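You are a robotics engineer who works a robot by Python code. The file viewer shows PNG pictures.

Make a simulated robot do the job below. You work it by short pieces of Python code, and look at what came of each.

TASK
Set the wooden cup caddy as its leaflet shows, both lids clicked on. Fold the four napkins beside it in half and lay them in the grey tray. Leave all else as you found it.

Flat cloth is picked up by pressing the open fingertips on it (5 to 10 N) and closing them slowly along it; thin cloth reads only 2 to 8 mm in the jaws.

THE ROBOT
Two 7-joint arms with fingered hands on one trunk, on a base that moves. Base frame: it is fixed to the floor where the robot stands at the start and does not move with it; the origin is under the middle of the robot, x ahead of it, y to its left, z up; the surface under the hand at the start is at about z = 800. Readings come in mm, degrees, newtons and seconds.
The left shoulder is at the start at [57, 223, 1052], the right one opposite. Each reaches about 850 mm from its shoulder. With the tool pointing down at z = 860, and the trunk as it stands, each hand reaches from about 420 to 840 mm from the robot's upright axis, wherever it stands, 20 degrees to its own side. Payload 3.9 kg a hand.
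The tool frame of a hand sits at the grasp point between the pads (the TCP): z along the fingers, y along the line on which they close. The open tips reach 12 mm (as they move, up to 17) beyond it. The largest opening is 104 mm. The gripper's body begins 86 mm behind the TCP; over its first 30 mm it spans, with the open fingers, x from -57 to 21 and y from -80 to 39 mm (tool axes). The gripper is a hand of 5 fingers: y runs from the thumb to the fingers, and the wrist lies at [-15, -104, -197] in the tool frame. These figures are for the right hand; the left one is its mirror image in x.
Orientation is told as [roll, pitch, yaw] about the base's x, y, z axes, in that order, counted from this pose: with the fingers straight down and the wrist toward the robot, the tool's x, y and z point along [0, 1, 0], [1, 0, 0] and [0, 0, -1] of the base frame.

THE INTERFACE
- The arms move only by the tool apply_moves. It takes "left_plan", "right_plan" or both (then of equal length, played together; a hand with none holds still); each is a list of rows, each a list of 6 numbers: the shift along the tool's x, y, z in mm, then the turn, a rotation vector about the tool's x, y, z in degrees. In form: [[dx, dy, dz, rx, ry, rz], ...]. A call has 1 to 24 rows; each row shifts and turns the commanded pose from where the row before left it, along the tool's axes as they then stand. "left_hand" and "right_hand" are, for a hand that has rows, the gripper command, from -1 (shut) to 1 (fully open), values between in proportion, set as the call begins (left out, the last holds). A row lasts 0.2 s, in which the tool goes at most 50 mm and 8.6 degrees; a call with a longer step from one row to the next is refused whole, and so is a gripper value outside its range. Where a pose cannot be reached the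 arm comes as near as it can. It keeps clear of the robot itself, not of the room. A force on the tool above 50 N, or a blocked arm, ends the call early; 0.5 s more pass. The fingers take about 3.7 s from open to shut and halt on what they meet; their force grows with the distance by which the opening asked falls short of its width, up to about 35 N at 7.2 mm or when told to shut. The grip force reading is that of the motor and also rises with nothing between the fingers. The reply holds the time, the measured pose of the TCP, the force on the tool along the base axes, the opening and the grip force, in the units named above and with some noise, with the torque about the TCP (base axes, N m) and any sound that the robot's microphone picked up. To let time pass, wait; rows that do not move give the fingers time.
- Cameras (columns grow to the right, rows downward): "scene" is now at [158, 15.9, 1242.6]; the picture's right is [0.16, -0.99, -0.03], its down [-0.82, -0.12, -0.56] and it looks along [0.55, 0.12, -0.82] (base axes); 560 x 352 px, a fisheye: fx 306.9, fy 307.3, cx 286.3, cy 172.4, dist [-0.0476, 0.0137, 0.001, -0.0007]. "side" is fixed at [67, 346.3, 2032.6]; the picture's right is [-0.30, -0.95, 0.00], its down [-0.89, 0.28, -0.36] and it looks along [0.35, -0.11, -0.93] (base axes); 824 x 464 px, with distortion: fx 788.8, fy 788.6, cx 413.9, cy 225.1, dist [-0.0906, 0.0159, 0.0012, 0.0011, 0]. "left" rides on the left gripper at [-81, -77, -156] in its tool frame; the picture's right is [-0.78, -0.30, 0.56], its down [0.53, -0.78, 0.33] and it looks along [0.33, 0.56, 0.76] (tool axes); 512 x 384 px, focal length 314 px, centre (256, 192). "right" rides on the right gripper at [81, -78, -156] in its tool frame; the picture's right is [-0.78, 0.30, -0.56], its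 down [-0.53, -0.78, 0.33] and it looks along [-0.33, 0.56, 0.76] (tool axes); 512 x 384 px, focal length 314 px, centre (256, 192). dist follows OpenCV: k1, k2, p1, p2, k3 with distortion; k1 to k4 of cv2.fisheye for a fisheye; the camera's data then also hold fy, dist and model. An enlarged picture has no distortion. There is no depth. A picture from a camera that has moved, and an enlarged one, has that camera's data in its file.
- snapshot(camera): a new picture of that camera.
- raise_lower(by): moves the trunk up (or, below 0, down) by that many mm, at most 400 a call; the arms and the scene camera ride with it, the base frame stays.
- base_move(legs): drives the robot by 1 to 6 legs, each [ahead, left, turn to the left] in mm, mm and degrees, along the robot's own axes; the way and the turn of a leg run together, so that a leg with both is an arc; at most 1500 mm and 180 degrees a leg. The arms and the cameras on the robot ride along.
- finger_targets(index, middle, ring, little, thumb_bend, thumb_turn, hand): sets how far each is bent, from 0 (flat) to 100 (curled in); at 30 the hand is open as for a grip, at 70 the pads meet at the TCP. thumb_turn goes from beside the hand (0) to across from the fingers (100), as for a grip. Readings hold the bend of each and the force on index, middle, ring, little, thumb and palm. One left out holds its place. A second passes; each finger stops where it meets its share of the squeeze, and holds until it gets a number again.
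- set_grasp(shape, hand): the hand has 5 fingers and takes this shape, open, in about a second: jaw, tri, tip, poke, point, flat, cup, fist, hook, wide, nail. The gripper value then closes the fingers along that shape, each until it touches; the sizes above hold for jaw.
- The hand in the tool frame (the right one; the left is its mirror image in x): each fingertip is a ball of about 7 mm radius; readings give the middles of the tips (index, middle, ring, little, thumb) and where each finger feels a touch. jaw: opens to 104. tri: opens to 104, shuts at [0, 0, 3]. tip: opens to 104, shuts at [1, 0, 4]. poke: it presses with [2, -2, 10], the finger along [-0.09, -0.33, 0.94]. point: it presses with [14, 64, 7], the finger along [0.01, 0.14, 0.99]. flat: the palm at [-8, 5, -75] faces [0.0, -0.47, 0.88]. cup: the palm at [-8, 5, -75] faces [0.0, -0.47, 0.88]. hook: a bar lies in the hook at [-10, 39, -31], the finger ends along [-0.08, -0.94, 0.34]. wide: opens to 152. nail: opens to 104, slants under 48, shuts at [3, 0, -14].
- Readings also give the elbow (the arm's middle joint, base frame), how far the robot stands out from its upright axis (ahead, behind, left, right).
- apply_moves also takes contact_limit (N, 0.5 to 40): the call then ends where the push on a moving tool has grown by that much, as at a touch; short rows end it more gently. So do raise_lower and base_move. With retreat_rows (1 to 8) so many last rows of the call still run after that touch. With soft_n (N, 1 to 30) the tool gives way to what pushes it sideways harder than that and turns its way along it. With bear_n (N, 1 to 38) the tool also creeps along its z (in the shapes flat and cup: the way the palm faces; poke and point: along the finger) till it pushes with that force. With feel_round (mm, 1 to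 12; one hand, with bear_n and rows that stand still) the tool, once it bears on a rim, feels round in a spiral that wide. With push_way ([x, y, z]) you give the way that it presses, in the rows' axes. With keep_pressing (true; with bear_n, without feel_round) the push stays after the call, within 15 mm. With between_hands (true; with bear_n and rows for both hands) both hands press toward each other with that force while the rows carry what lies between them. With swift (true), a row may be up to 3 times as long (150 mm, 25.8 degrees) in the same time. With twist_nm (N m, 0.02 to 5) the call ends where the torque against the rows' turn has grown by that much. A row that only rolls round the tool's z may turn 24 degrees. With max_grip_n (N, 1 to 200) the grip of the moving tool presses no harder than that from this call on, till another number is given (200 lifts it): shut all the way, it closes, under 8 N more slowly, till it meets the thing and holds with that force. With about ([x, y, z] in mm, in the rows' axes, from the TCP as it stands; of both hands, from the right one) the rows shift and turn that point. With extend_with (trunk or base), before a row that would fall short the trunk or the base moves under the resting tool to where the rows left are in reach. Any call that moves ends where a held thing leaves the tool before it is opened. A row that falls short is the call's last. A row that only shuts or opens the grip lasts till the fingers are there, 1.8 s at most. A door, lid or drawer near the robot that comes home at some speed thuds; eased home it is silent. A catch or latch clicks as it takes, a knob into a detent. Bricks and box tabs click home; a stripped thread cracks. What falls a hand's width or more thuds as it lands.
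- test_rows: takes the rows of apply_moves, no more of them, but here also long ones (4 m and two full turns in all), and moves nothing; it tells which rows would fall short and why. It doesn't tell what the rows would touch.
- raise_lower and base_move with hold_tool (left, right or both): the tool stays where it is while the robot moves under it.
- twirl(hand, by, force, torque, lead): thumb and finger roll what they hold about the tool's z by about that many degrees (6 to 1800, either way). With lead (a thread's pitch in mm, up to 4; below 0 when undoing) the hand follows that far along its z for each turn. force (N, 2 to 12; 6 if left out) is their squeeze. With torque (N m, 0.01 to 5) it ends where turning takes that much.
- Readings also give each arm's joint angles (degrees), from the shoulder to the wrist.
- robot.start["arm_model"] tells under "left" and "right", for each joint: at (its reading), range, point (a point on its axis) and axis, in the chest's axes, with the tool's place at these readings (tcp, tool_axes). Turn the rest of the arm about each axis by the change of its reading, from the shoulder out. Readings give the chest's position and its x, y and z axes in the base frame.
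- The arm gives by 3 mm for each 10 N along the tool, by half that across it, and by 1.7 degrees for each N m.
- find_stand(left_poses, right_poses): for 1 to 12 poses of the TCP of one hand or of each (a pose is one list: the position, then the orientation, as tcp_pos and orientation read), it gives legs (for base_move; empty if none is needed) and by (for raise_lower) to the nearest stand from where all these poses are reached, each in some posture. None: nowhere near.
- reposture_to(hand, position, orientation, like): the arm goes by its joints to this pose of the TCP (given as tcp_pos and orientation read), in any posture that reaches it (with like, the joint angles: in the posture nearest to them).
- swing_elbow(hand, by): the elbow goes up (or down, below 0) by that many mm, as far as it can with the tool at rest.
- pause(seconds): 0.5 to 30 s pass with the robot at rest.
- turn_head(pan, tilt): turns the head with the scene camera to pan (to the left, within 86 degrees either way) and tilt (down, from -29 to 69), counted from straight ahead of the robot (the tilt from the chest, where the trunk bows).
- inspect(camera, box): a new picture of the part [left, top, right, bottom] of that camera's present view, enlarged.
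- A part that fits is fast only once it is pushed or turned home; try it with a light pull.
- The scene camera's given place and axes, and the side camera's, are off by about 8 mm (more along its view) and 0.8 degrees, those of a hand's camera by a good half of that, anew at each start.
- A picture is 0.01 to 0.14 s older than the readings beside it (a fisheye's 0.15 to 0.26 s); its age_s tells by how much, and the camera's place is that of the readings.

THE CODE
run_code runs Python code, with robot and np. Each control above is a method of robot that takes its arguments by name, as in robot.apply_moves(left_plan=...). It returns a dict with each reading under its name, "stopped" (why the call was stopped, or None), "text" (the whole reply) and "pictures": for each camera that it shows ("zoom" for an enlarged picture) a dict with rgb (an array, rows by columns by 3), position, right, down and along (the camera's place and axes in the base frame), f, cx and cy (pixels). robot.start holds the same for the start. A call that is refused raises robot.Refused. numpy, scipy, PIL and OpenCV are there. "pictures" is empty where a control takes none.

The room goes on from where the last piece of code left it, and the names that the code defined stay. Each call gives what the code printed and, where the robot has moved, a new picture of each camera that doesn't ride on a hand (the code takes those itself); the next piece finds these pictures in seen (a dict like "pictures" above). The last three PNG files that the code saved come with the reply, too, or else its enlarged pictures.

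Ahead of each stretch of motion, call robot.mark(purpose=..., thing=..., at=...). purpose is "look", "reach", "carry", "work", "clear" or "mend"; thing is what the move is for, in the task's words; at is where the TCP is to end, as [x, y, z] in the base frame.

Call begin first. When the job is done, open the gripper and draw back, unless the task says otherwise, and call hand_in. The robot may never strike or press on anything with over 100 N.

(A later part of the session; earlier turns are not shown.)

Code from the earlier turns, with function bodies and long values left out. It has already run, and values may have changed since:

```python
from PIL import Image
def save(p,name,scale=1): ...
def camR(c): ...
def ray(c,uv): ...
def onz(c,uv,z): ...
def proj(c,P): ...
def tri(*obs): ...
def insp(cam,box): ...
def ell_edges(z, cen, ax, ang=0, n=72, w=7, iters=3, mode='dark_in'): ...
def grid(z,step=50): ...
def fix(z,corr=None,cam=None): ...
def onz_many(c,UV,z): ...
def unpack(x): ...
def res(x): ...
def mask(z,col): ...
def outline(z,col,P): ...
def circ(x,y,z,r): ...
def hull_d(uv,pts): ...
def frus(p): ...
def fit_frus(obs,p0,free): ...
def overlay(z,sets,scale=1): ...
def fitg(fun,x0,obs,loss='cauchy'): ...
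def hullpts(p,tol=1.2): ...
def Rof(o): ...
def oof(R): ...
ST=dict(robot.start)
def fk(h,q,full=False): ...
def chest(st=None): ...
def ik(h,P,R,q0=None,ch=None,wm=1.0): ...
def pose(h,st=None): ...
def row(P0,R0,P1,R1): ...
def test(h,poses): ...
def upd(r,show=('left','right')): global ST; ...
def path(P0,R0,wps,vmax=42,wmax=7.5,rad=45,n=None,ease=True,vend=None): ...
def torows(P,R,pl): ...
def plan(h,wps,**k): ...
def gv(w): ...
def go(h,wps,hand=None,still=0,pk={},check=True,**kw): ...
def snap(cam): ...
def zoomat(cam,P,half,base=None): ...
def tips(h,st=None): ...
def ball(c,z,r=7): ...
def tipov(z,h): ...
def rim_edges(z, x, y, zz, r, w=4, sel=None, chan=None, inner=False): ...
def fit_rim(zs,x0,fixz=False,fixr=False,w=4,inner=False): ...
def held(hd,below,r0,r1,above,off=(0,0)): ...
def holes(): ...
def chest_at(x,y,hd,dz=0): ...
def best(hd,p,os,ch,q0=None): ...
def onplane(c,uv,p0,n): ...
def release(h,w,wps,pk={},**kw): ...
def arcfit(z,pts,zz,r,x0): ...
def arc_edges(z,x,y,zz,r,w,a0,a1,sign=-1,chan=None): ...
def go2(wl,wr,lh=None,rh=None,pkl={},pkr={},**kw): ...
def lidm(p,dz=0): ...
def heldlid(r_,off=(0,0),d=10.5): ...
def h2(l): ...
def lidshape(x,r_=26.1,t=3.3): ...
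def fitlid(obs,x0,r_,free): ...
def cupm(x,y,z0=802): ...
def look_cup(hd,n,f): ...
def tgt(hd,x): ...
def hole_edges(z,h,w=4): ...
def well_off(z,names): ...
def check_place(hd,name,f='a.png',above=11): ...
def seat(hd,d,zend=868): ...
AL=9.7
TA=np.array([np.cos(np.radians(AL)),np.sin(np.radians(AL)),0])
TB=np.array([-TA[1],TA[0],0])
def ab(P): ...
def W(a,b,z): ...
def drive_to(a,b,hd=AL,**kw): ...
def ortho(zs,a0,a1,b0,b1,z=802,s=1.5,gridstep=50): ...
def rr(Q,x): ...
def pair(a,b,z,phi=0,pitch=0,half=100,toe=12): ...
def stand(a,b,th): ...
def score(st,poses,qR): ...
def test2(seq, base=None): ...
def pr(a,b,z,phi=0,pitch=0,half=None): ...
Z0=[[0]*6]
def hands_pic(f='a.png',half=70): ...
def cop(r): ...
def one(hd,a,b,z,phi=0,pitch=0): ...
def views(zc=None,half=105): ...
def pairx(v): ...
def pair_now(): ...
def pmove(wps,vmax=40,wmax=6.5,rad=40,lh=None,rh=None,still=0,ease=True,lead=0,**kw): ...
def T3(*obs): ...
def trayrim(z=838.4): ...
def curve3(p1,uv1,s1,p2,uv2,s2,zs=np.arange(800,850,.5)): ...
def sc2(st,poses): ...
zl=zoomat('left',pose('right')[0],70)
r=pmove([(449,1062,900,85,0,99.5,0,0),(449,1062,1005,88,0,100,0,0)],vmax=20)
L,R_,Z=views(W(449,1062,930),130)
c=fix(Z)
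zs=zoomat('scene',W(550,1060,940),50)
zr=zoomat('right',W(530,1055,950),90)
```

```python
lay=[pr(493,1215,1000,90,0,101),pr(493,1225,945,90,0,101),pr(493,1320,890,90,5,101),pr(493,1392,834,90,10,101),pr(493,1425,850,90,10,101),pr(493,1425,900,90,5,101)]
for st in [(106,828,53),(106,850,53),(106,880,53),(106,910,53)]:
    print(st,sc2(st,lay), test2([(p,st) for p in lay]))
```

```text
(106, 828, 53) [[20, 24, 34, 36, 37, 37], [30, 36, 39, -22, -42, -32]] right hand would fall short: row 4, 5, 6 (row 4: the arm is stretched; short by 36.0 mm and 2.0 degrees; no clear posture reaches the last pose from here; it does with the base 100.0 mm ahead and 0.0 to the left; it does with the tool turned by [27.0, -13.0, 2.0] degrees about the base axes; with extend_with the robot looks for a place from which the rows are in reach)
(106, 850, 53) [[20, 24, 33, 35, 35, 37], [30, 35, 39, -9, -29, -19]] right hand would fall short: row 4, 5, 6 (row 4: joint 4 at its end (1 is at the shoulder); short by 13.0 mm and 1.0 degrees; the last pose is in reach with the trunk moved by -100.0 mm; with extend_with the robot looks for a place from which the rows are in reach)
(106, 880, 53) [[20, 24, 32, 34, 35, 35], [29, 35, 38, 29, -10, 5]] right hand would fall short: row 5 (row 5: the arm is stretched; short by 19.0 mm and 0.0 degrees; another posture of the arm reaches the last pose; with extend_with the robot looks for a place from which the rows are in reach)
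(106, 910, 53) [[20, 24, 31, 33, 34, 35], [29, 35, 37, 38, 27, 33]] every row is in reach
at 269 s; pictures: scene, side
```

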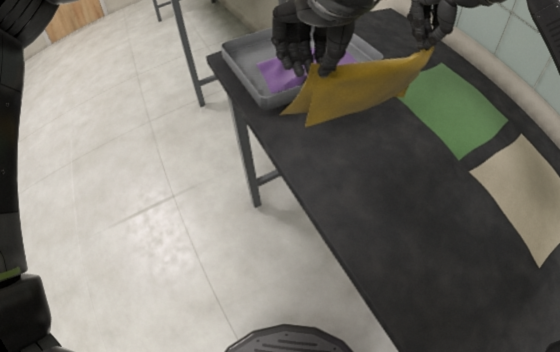

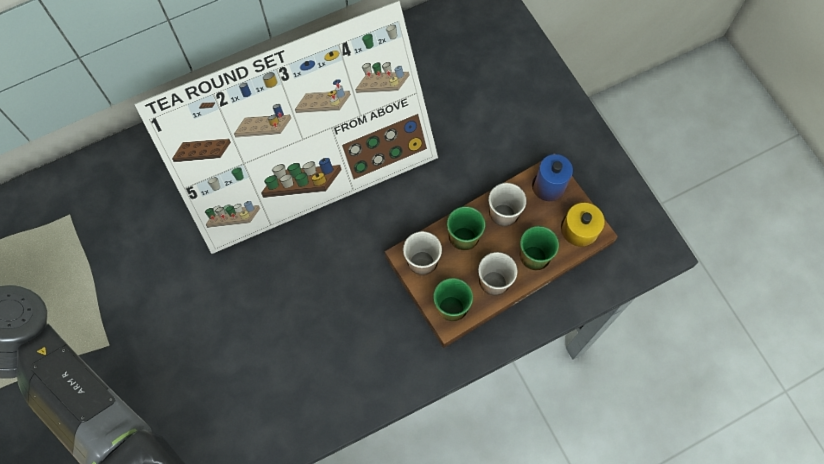

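```python
robot.mark(purpose='carry',thing='yellow napkin',at=[float(x) for x in W(493,1392,834)])
r=pmove([(452,1000,955,90,0,102,0,0)],vmax=25)
if r['stopped'] is None:
    v=pair_now(); bx=ab(np.array(ST['robot x, y, heading'][:2]+[0]))
    drive_to(bx[0]+493-v[0],bx[1]+1250-v[1],AL+53)
    print(pair_now())
L,R_,Z=views(W(493,1280,880),130)
```

```text
t=270.8 stopped=None
 left: pos [177.2, 1045.1, 954.6] ori [-0.2, -0.1, 89.6] F [0.4, 0.2, -0.2] w 7.9 gf 15.0 ff [0.1, 0.0, 0.0, 0.1, 0.1, 0.0]
   q [130.6, 5.6, -100.1, 107.2, 87.3, -96.4, 124.4] elbow [-100.0, 1083.0, 1219.0]
 right: pos [378.2, 1079.1, 954.7] ori [-0.2, -0.2, 110.0] F [-0.6, 0.5, -0.3] w 0.5 gf 14.8 ff [0.0, 0.1, 0.0, 0.0, 0.0, 0.0]
   q [86.5, 46.6, -52.5, 96.2, 84.5, -81.4, -2.4] elbow [486.0, 723.0, 1011.0]
  left joints allow a turn about the tool's z of: [260.0, -80.0]
  right joints allow a turn about the tool's z of: [190.0, -100.0]
pair [ 452.7 1000.5  954.6   90.1   -0.1  101.9    0.1   -0.7]
t=273.5 stopped=None
 left: pos [176.9, 1304.4, 954.3] ori [-0.2, -0.1, 90.5] F [0.5, 0.4, -0.2] w 7.9 gf 14.4 ff [0.0, 0.1, 0.1, 0.0, 0.1, 0.0]
   q [130.5, 5.5, -100.0, 107.1, 87.4, -96.6, 124.9] elbow [-100.0, 1341.0, 1218.0]
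 right: pos [377.4, 1340.1, 955.1] ori [-0.2, -0.2, 110.5] F [-0.5, 0.3, -0.3] w 0.5 gf 14.8 ff [0.0, 0.0, 0.1, 0.0, 0.0, 0.1]
   q [86.6, 46.6, -52.5, 96.2, 84.6, -81.4, -2.4] elbow [488.0, 986.0, 1011.0]
base [-46.1, 933.6, 63.0] [111.9 928. ]
[ 496.  1257.4  954.3   90.8   -0.1  101.8    0.8   -1.4]
at 274 s; pictures: scene, side, b.png, a.png
```

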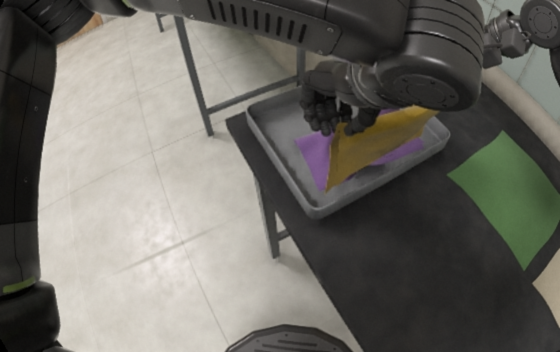

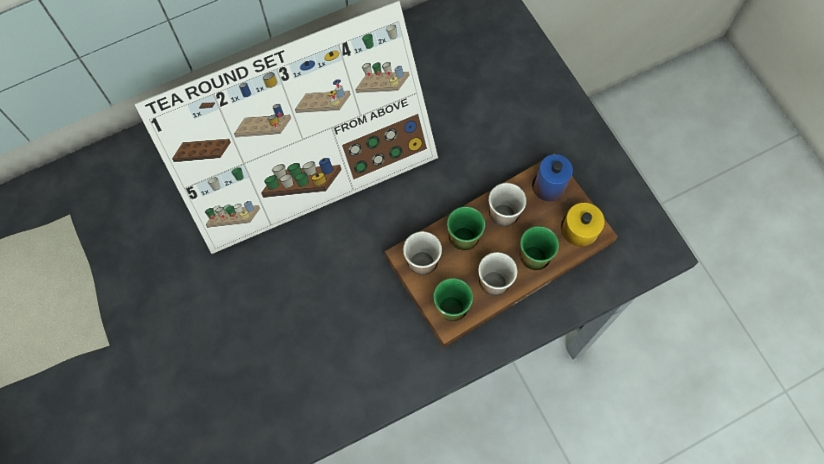

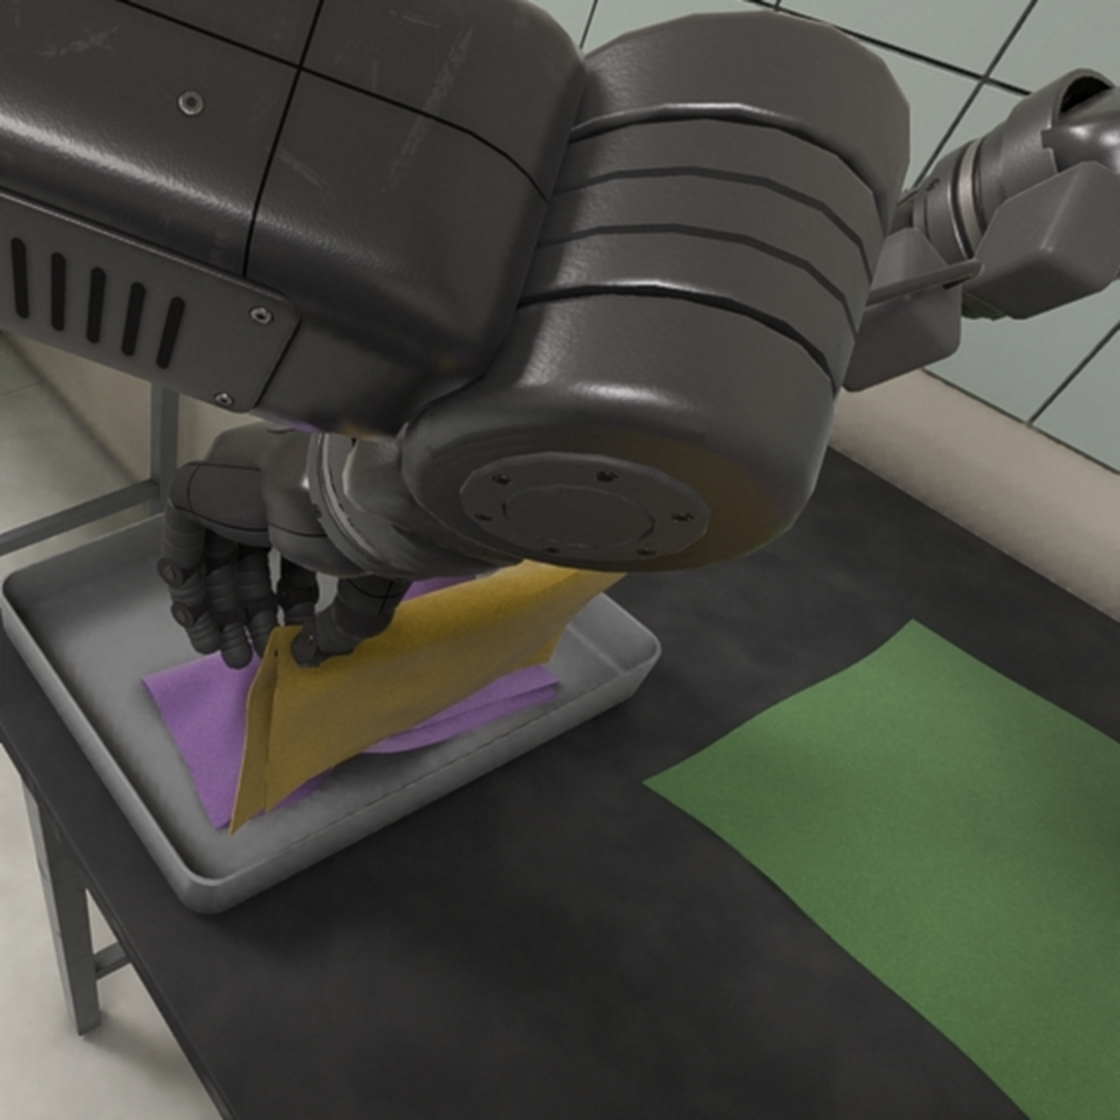

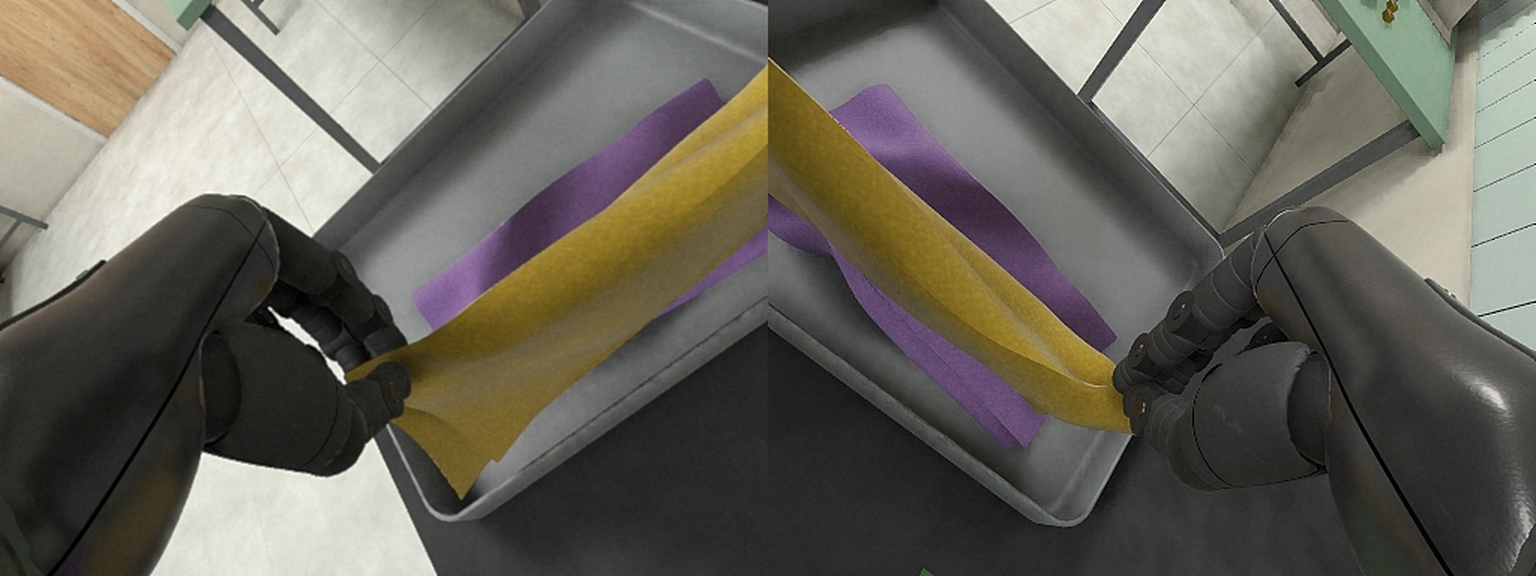

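```python
r=pmove([(493,1290,922,90,3,103,0,0),(493,1345,872,90,7,103,0,0),(493,1393,835,90,10,103,0,0)],vmax=16)
L,R_,Z=views(W(490,1335,820),95)
i1,_=ortho([Z],330,660,1220,1480,z=815,s=2.4); i2,_=ortho([L,R_],330,660,1220,1480,z=815,s=2.4)
Image.fromarray(np.hstack([np.array(i) for i in(i1,i2)])).save('c.png')
```

```text
t=279.4 stopped=None
 left: pos [148.9, 1439.2, 834.3] ori [-1.8, 9.7, 89.6] F [0.9, 0.3, -0.1] w 7.9 gf 14.4 ff [0.0, 0.1, 0.0, 0.0, 0.1, 0.1]
   q [114.9, 20.3, -110.3, 97.7, 74.8, -78.5, 107.2] elbow [-165.0, 1398.0, 1128.0]
 right: pos [352.2, 1474.2, 835.0] ori [1.8, 9.8, 109.9] F [-0.9, -0.1, -0.2] w 0.5 gf 15.0 ff [0.0, 0.0, 0.1, 0.0, 0.0, 0.0]
   q [86.9, 19.1, -62.0, 56.5, 74.8, -76.4, -14.4] elbow [401.0, 1116.0, 992.0]
  left joints allow a turn about the tool's z of: [180.0, -110.0]
  right joints allow a turn about the tool's z of: [110.0, -30.0]
pair [ 492.4 1393.6  834.3   90.     9.9  103.1    0.7    0.1]
at 279 s; pictures: scene, side, b.png, a.png, c.png
```

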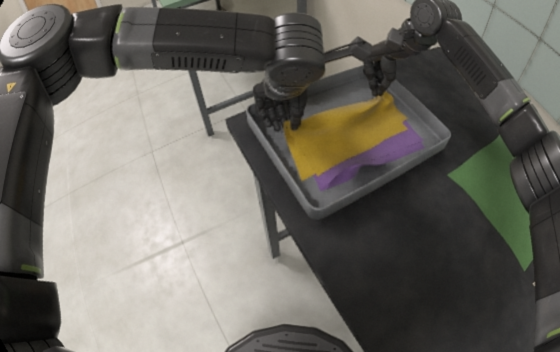

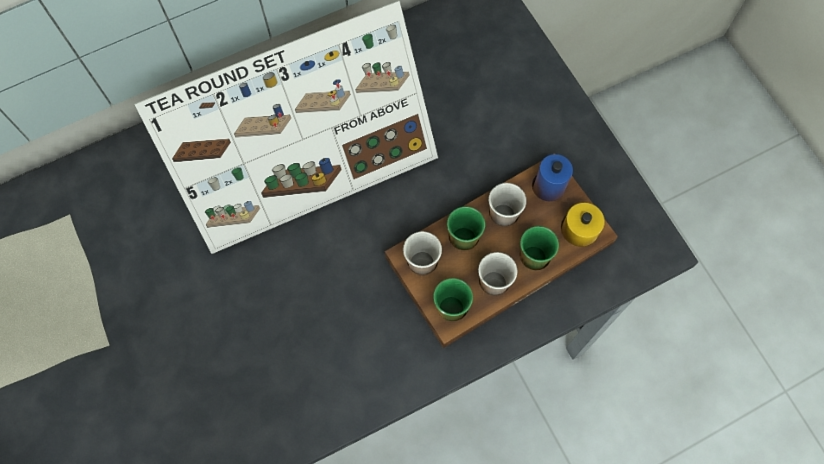

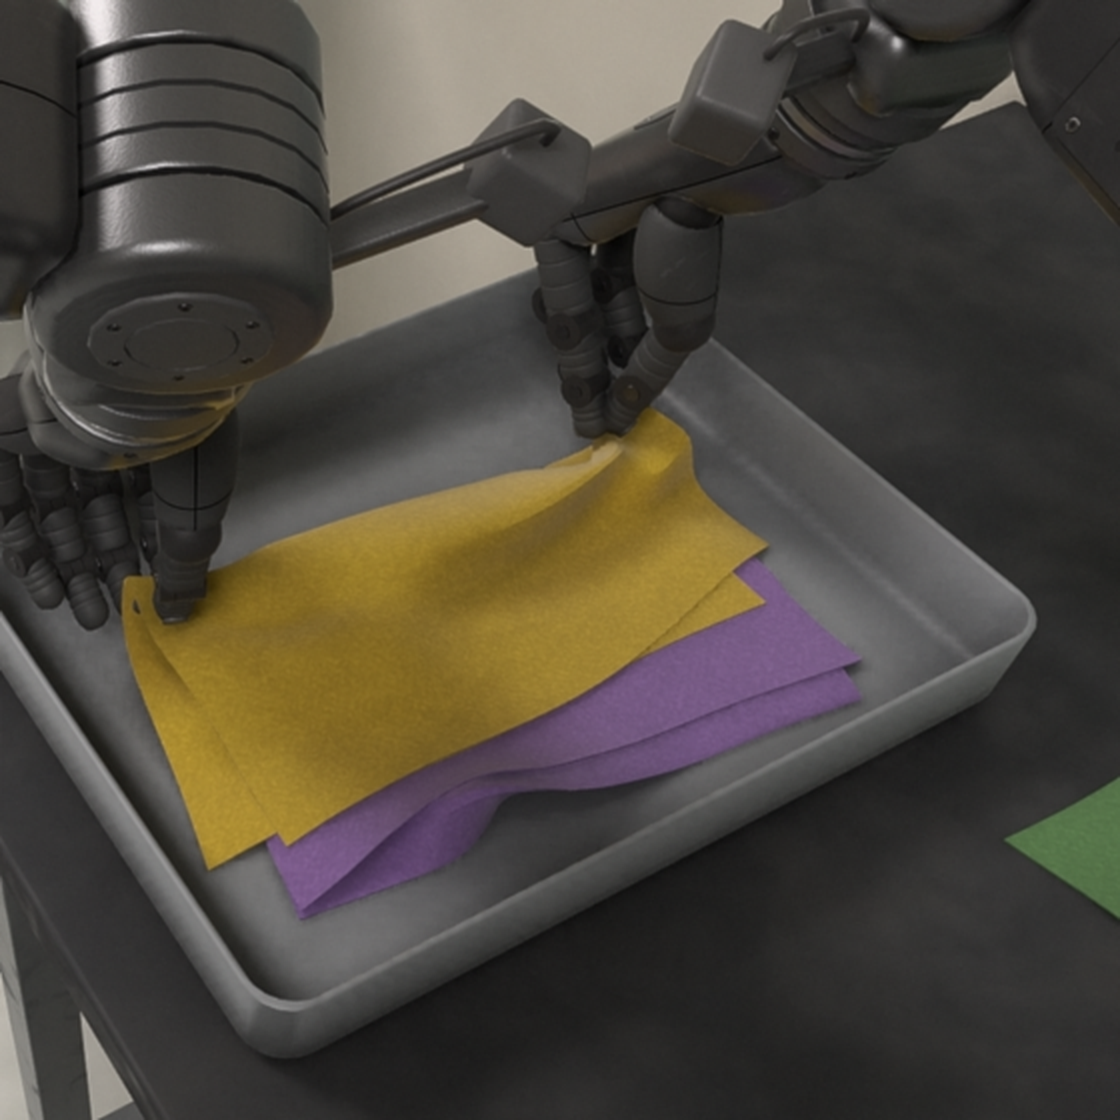

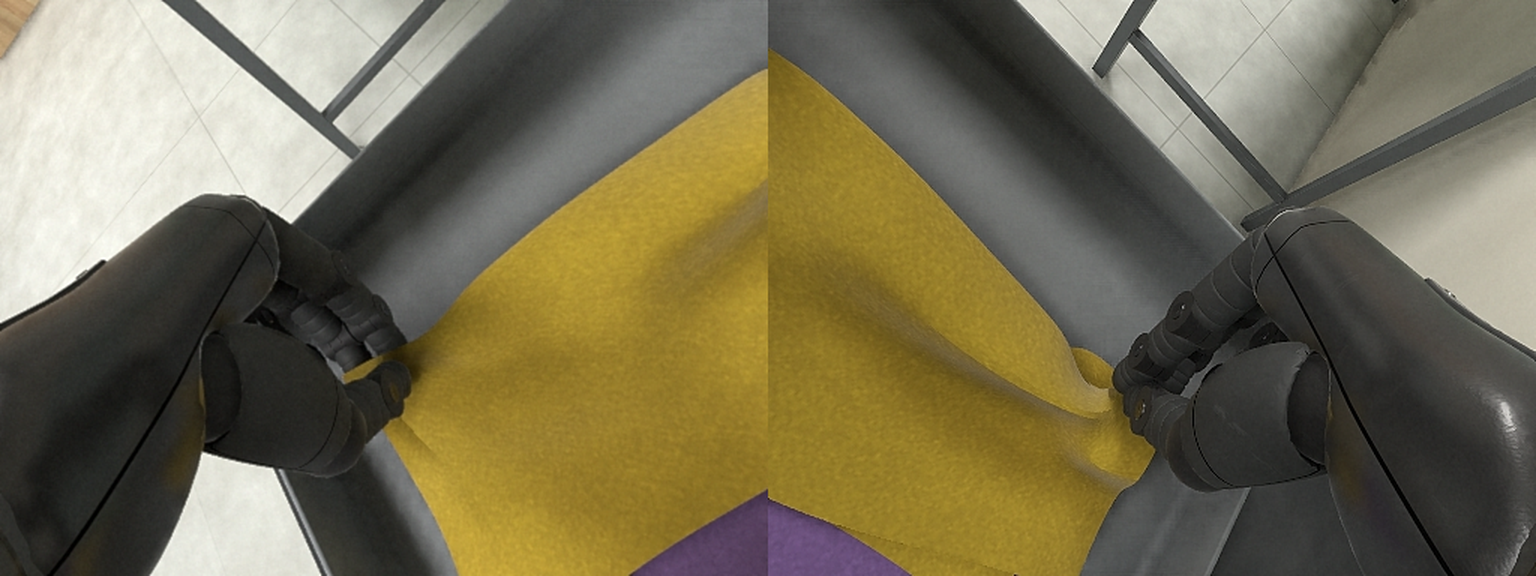

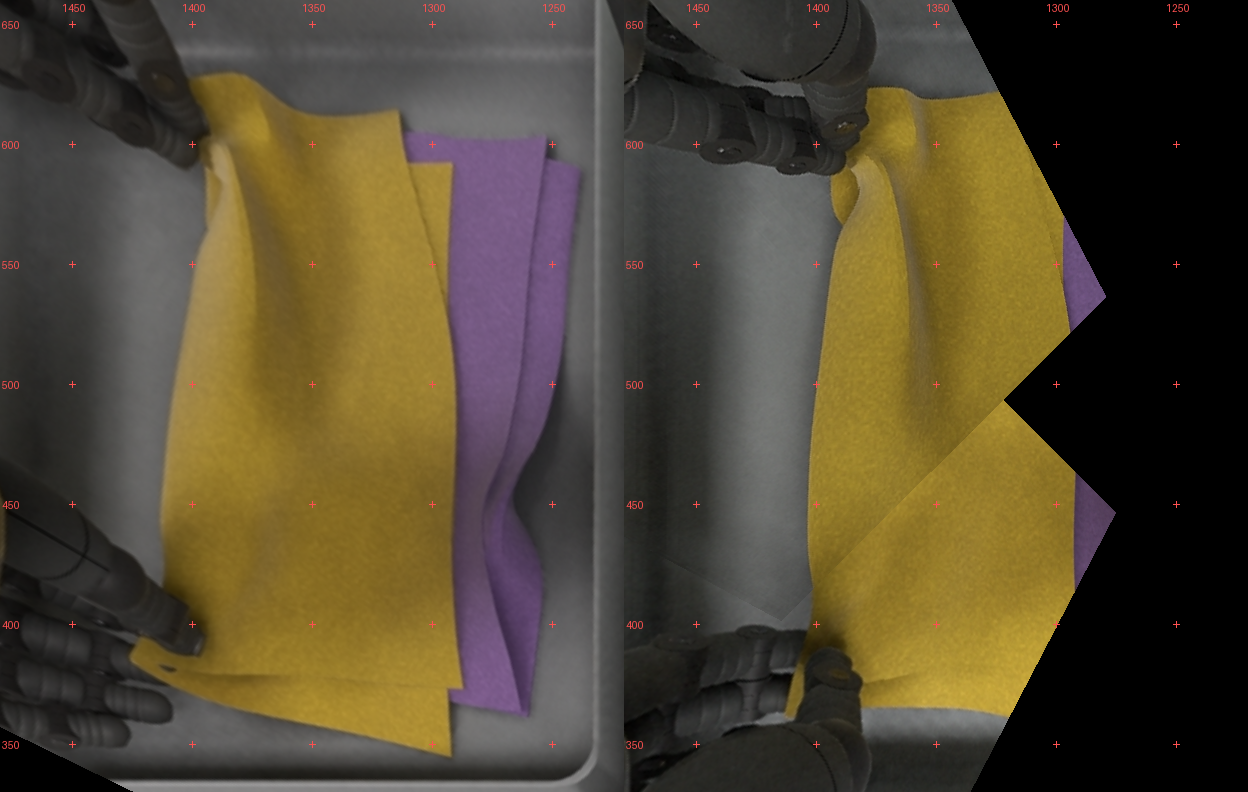

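```python
robot.mark(purpose='clear',thing='yellow napkin',at=[float(x) for x in W(493,1412,840)])
r=pmove([(493,1412,838,90,9,103,0,0)],vmax=4,lh=gv(45),rh=gv(45),lead=1,still=1)
L,R_,Z=views(W(490,1335,820),95)
i1,_=ortho([Z],330,660,1220,1480,z=815,s=2.4); i2,_=ortho([L,R_],330,660,1220,1480,z=815,s=2.4)
Image.fromarray(np.hstack([np.array(i) for i in(i1,i2)])).save('c.png')
```

```text
t=282.7 stopped=None
 left: pos [146.4, 1457.6, 837.9] ori [-1.5, 9.1, 89.6] F [0.3, -0.2, -0.3] w 45.1 gf 0.1 ff [0.0, 0.0, 0.0, 0.1, 0.0, 0.0]
   q [114.8, 20.9, -110.3, 95.3, 74.6, -78.2, 104.2] elbow [-169.0, 1399.0, 1127.0]
 right: pos [349.8, 1492.1, 838.1] ori [1.4, 9.2, 109.9] F [-0.4, 0.5, -0.1] w 43.7 gf 0.0 ff [0.1, 0.0, 0.0, 0.1, 0.0, 0.0]
   q [88.3, 15.7, -61.8, 50.6, 74.5, -75.3, -16.9] elbow [387.0, 1130.0, 999.0]
  left joints allow a turn about the tool's z of: [170.0, -100.0]
  right joints allow a turn about the tool's z of: [110.0, -20.0]
pair [ 493.  1412.2  837.9   90.     9.3  103.2    0.2   -0.4]
at 283 s; pictures: scene, side, b.png, a.png, c.png
```

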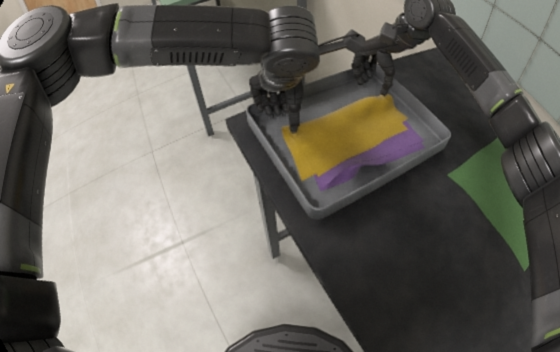

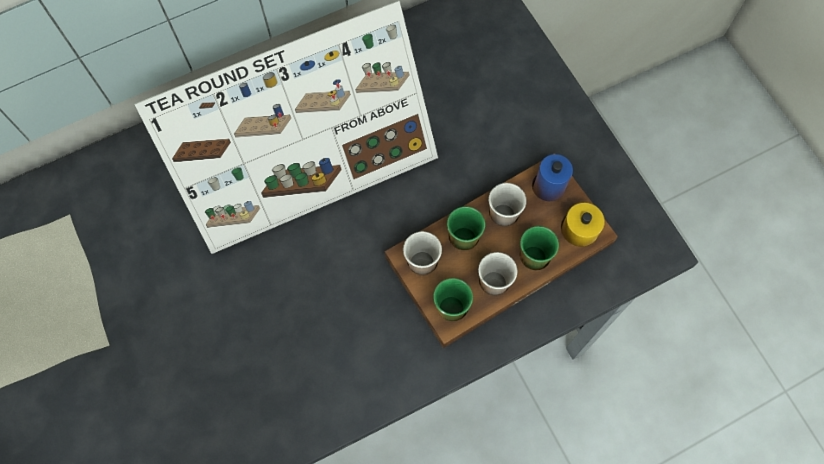

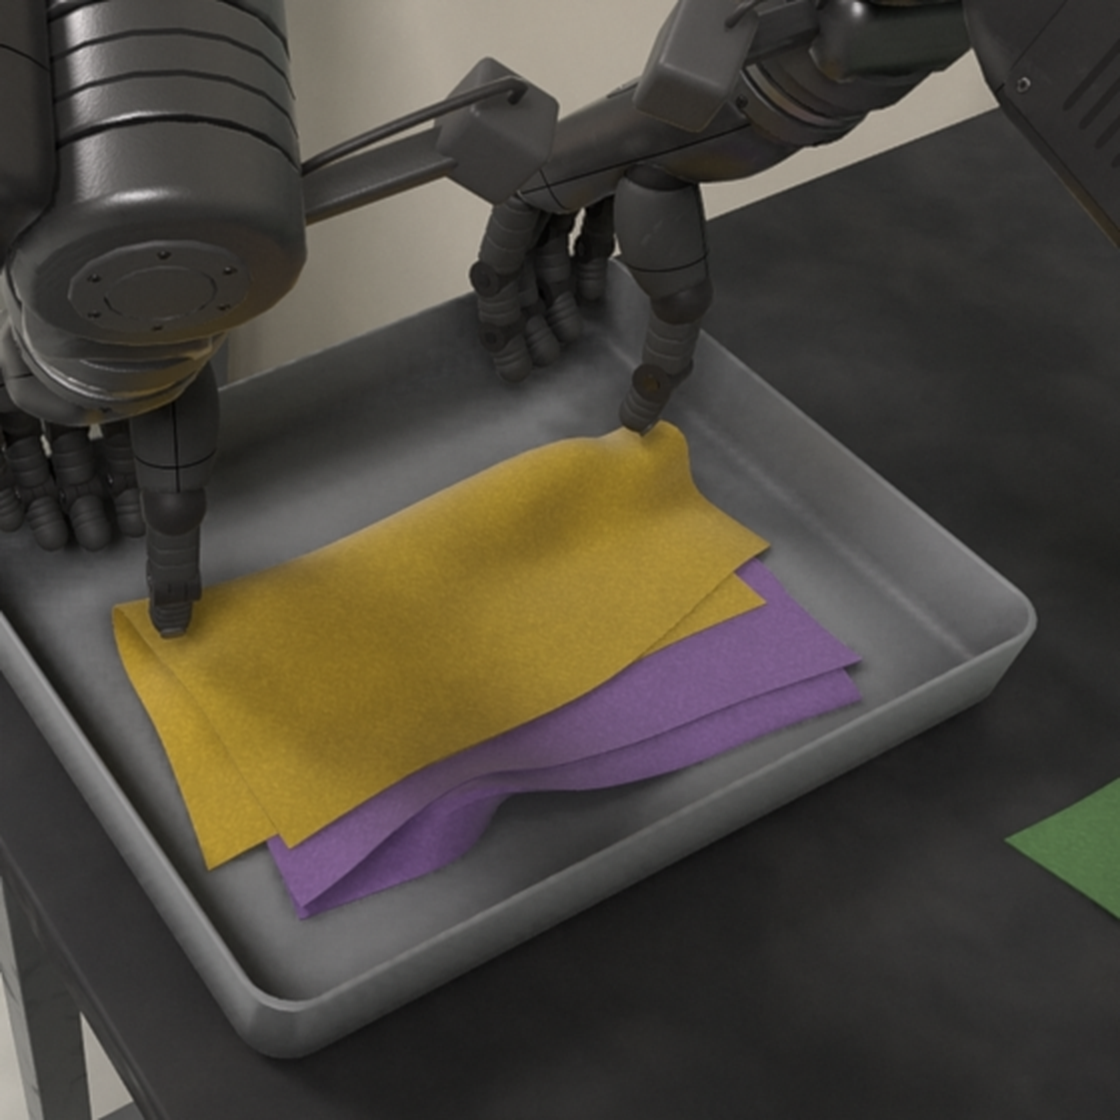

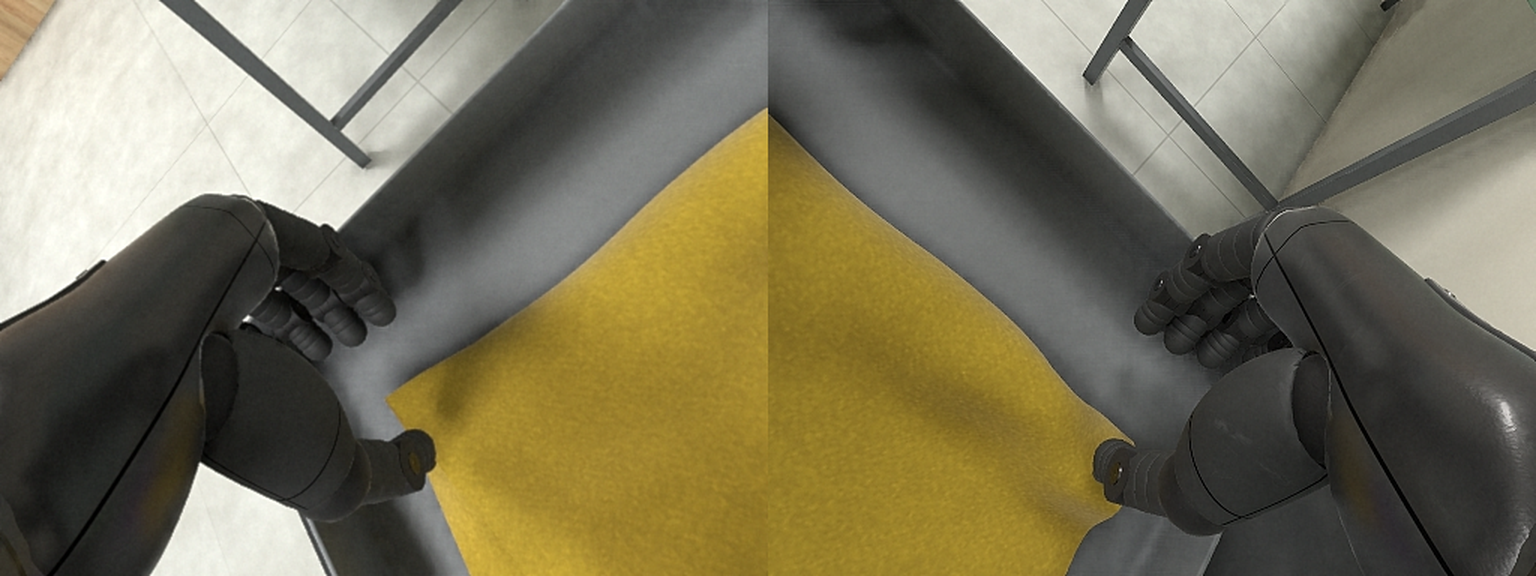

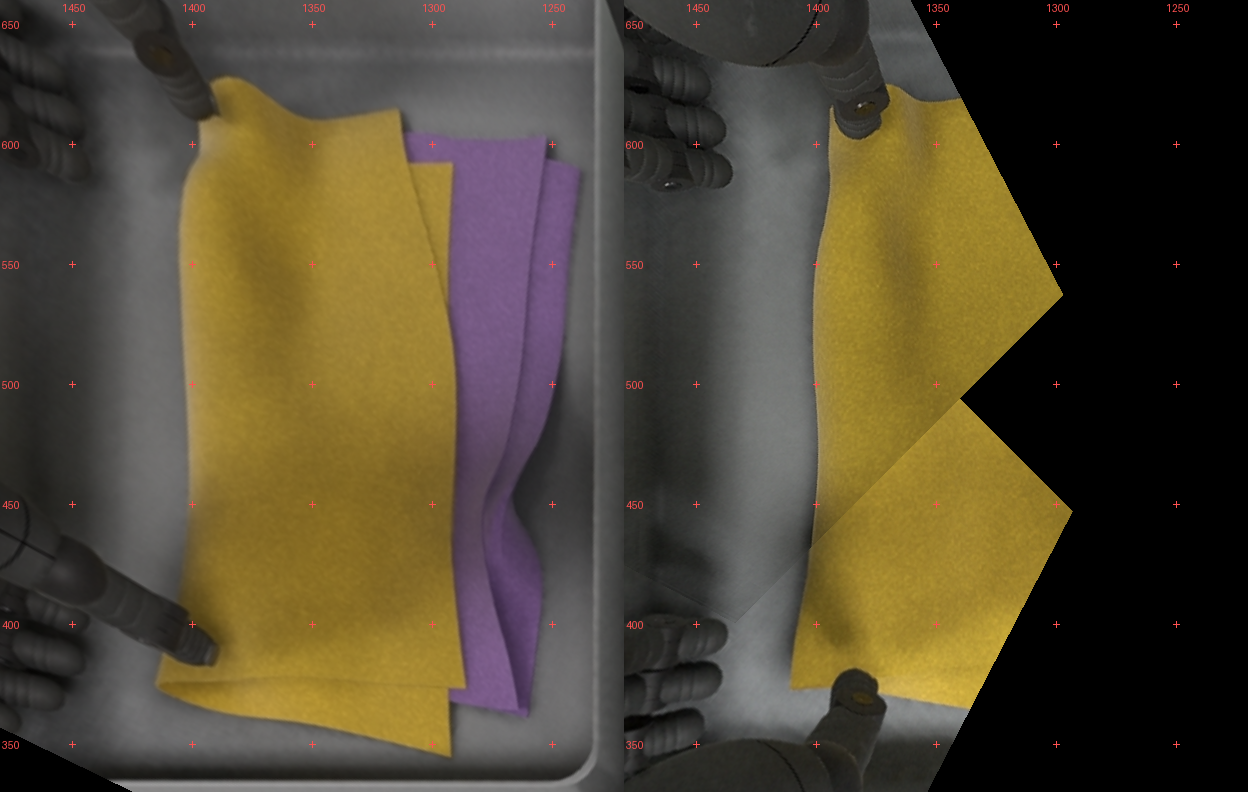

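```python
wl=[one('left',398,1392,846,90,3),one('left',411,1373,838,90,-6),one('left',411,1373,828,90,-6)]
wr=[one('right',596,1412,856,90,6)]
robot.mark(purpose='work',thing='yellow napkin',at=[float(x) for x in W(387,1373,824)])
go2(wl,wr,lh=gv(100),pkl=dict(vmax=10,rad=8),pkr=dict(vmax=10))
print([ (ab(t).round().tolist(),float(t[2].round(1))) for t in tips('left')])
r=upd(robot.apply_moves(left_plan=Z0*5,bear_n=2.5),('left',))
print([ (ab(t).round().tolist(),float(t[2].round(1))) for t in tips('left')])
Z_old=Z
L,R_,Z=views(W(490,1335,820),95)
```

```text
t=285.0 stopped=None
 left: pos [174.2, 1422.2, 828.3] ori [0.9, -5.9, 89.6] F [0.1, 0.6, -0.2] w 95.8 gf 0.0 ff [0.2, 0.0, 0.0, 0.1, 0.1, 0.0]
   q [116.2, 9.2, -115.3, 100.4, 64.1, -86.1, 121.2] elbow [-105.0, 1380.0, 1136.9]
 right: pos [350.4, 1491.9, 855.5] ori [1.3, 5.4, 109.5] F [-0.4, 0.6, -0.3] w 43.7 gf 0.1 ff [0.0, 0.0, 0.0, 0.0, 0.0, 0.0]
   q [87.8, 18.3, -60.1, 55.6, 74.6, -74.0, -15.0] elbow [399.0, 1120.0, 997.0]
  left joints allow a turn about the tool's z of: [80.0, -80.0]
  right joints allow a turn about the tool's z of: [110.0, -30.0]
[([428.0, 1428.0], 831.2), ([411.0, 1430.0], 830.2), ([394.0, 1434.0], 834.6), ([379.0, 1433.0], 853.5), ([401.0, 1316.0], 820.6)]
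t=286.3 stopped=None
 left: pos [174.0, 1423.1, 823.6] ori [0.9, -5.9, 89.6] F [0.3, 0.5, 0.0] w 95.8 gf 0.1 ff [0.0, 0.0, 0.0, 0.0, 0.0, 0.1]
   q [115.7, 9.1, -115.6, 100.3, 63.6, -85.9, 121.4] elbow [-105.0, 1380.0, 1134.0]
  left_mean force: [0.23, 0.41, 0.07]
  right_mean force: [-0.47, 0.61, -0.18]
  left joints allow a turn about the tool's z of: [80.0, -80.0]
[([428.0, 1429.0], 826.5), ([411.0, 1431.0], 825.5), ([394.0, 1435.0], 829.9), ([379.0, 1434.0], 848.8), ([401.0, 1317.0], 815.9)]
at 286 s; pictures: scene, side, b.png, a.png
```

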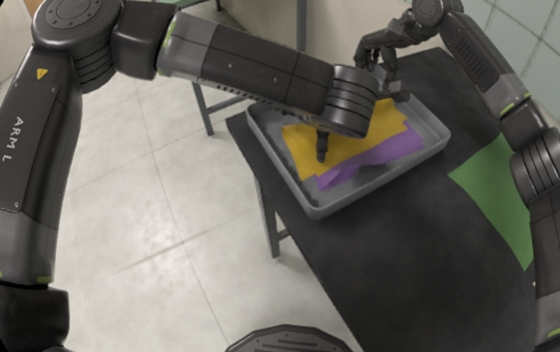

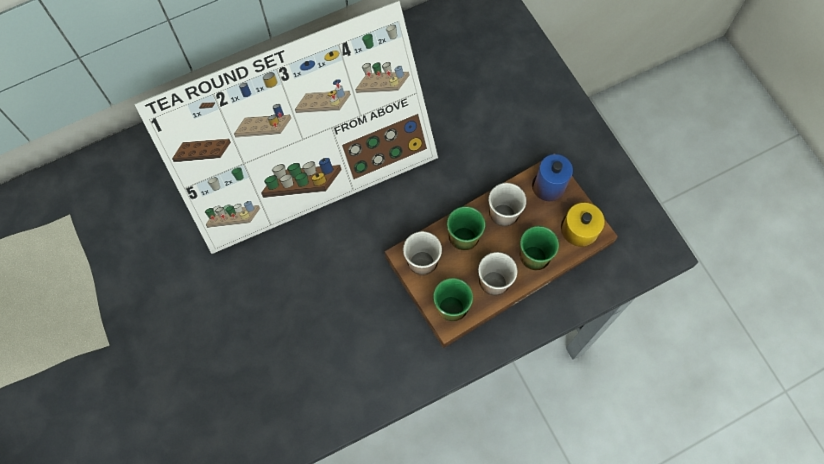

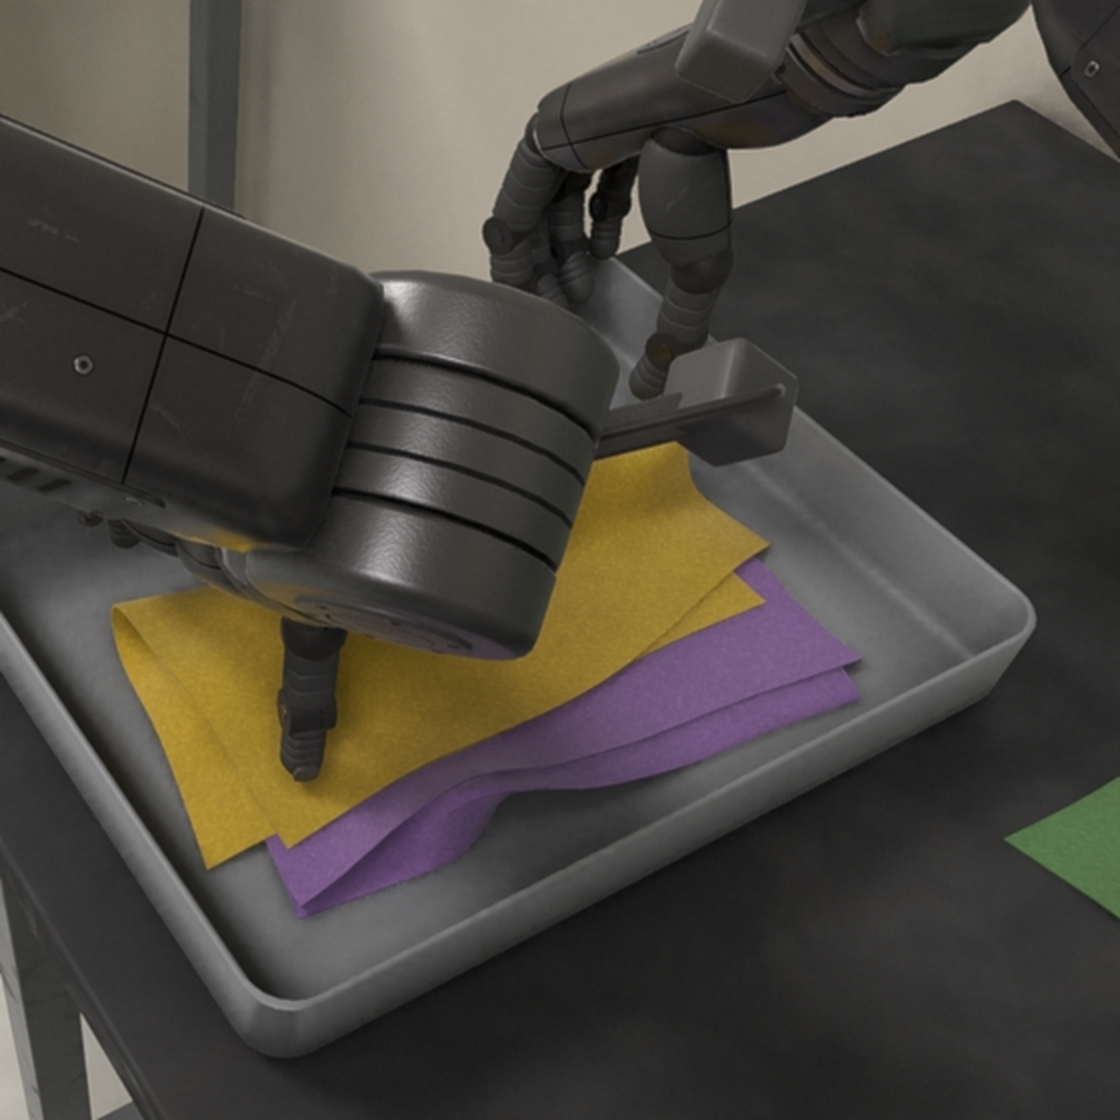

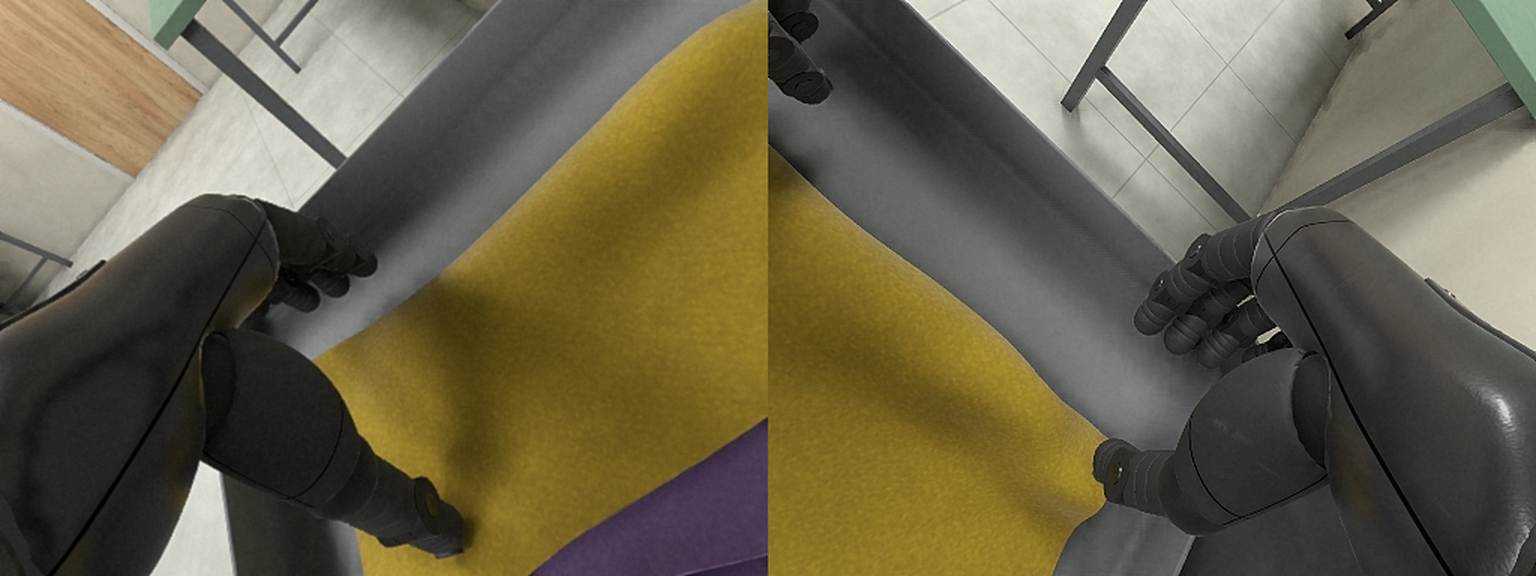

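```python
P,Rl=pose('left'); d=Rl.T@(-TA*4.4-TB*0.4)
r=upd(robot.apply_moves(left_plan=Z0*2+[[*map(float,d),0,0,0]]*5,bear_n=2),('left',))
print([ (ab(t).round().tolist(),float(t[2].round(1))) for t in tips('left')])
L,R_,Z=views(W(490,1335,820),95)
i1,_=ortho([Z_old],330,660,1220,1480,z=815,s=2.4); i2,_=ortho([Z],330,660,1220,1480,z=815,s=2.4)
Image.fromarray(np.hstack([np.array(i) for i in(i1,i2)])).save('c.png')
```

```text
t=288.3 stopped=None
 left: pos [153.3, 1417.4, 821.9] ori [0.9, -5.7, 89.7] F [1.0, 0.6, 2.2] w 96.0 gf 0.1 ff [0.0, 0.0, 0.0, 0.1, 0.0, 0.1]
   q [116.1, 12.0, -115.9, 105.2, 62.7, -86.8, 123.4] elbow [-121.0, 1385.0, 1135.0]
  left joints allow a turn about the tool's z of: [80.0, -80.0]
[([406.0, 1427.0], 824.6), ([389.0, 1429.0], 823.6), ([373.0, 1433.0], 828.0), ([357.0, 1432.0], 846.9), ([380.0, 1315.0], 814.4)]
at 288 s; pictures: scene, side, b.png, a.png, c.png
```

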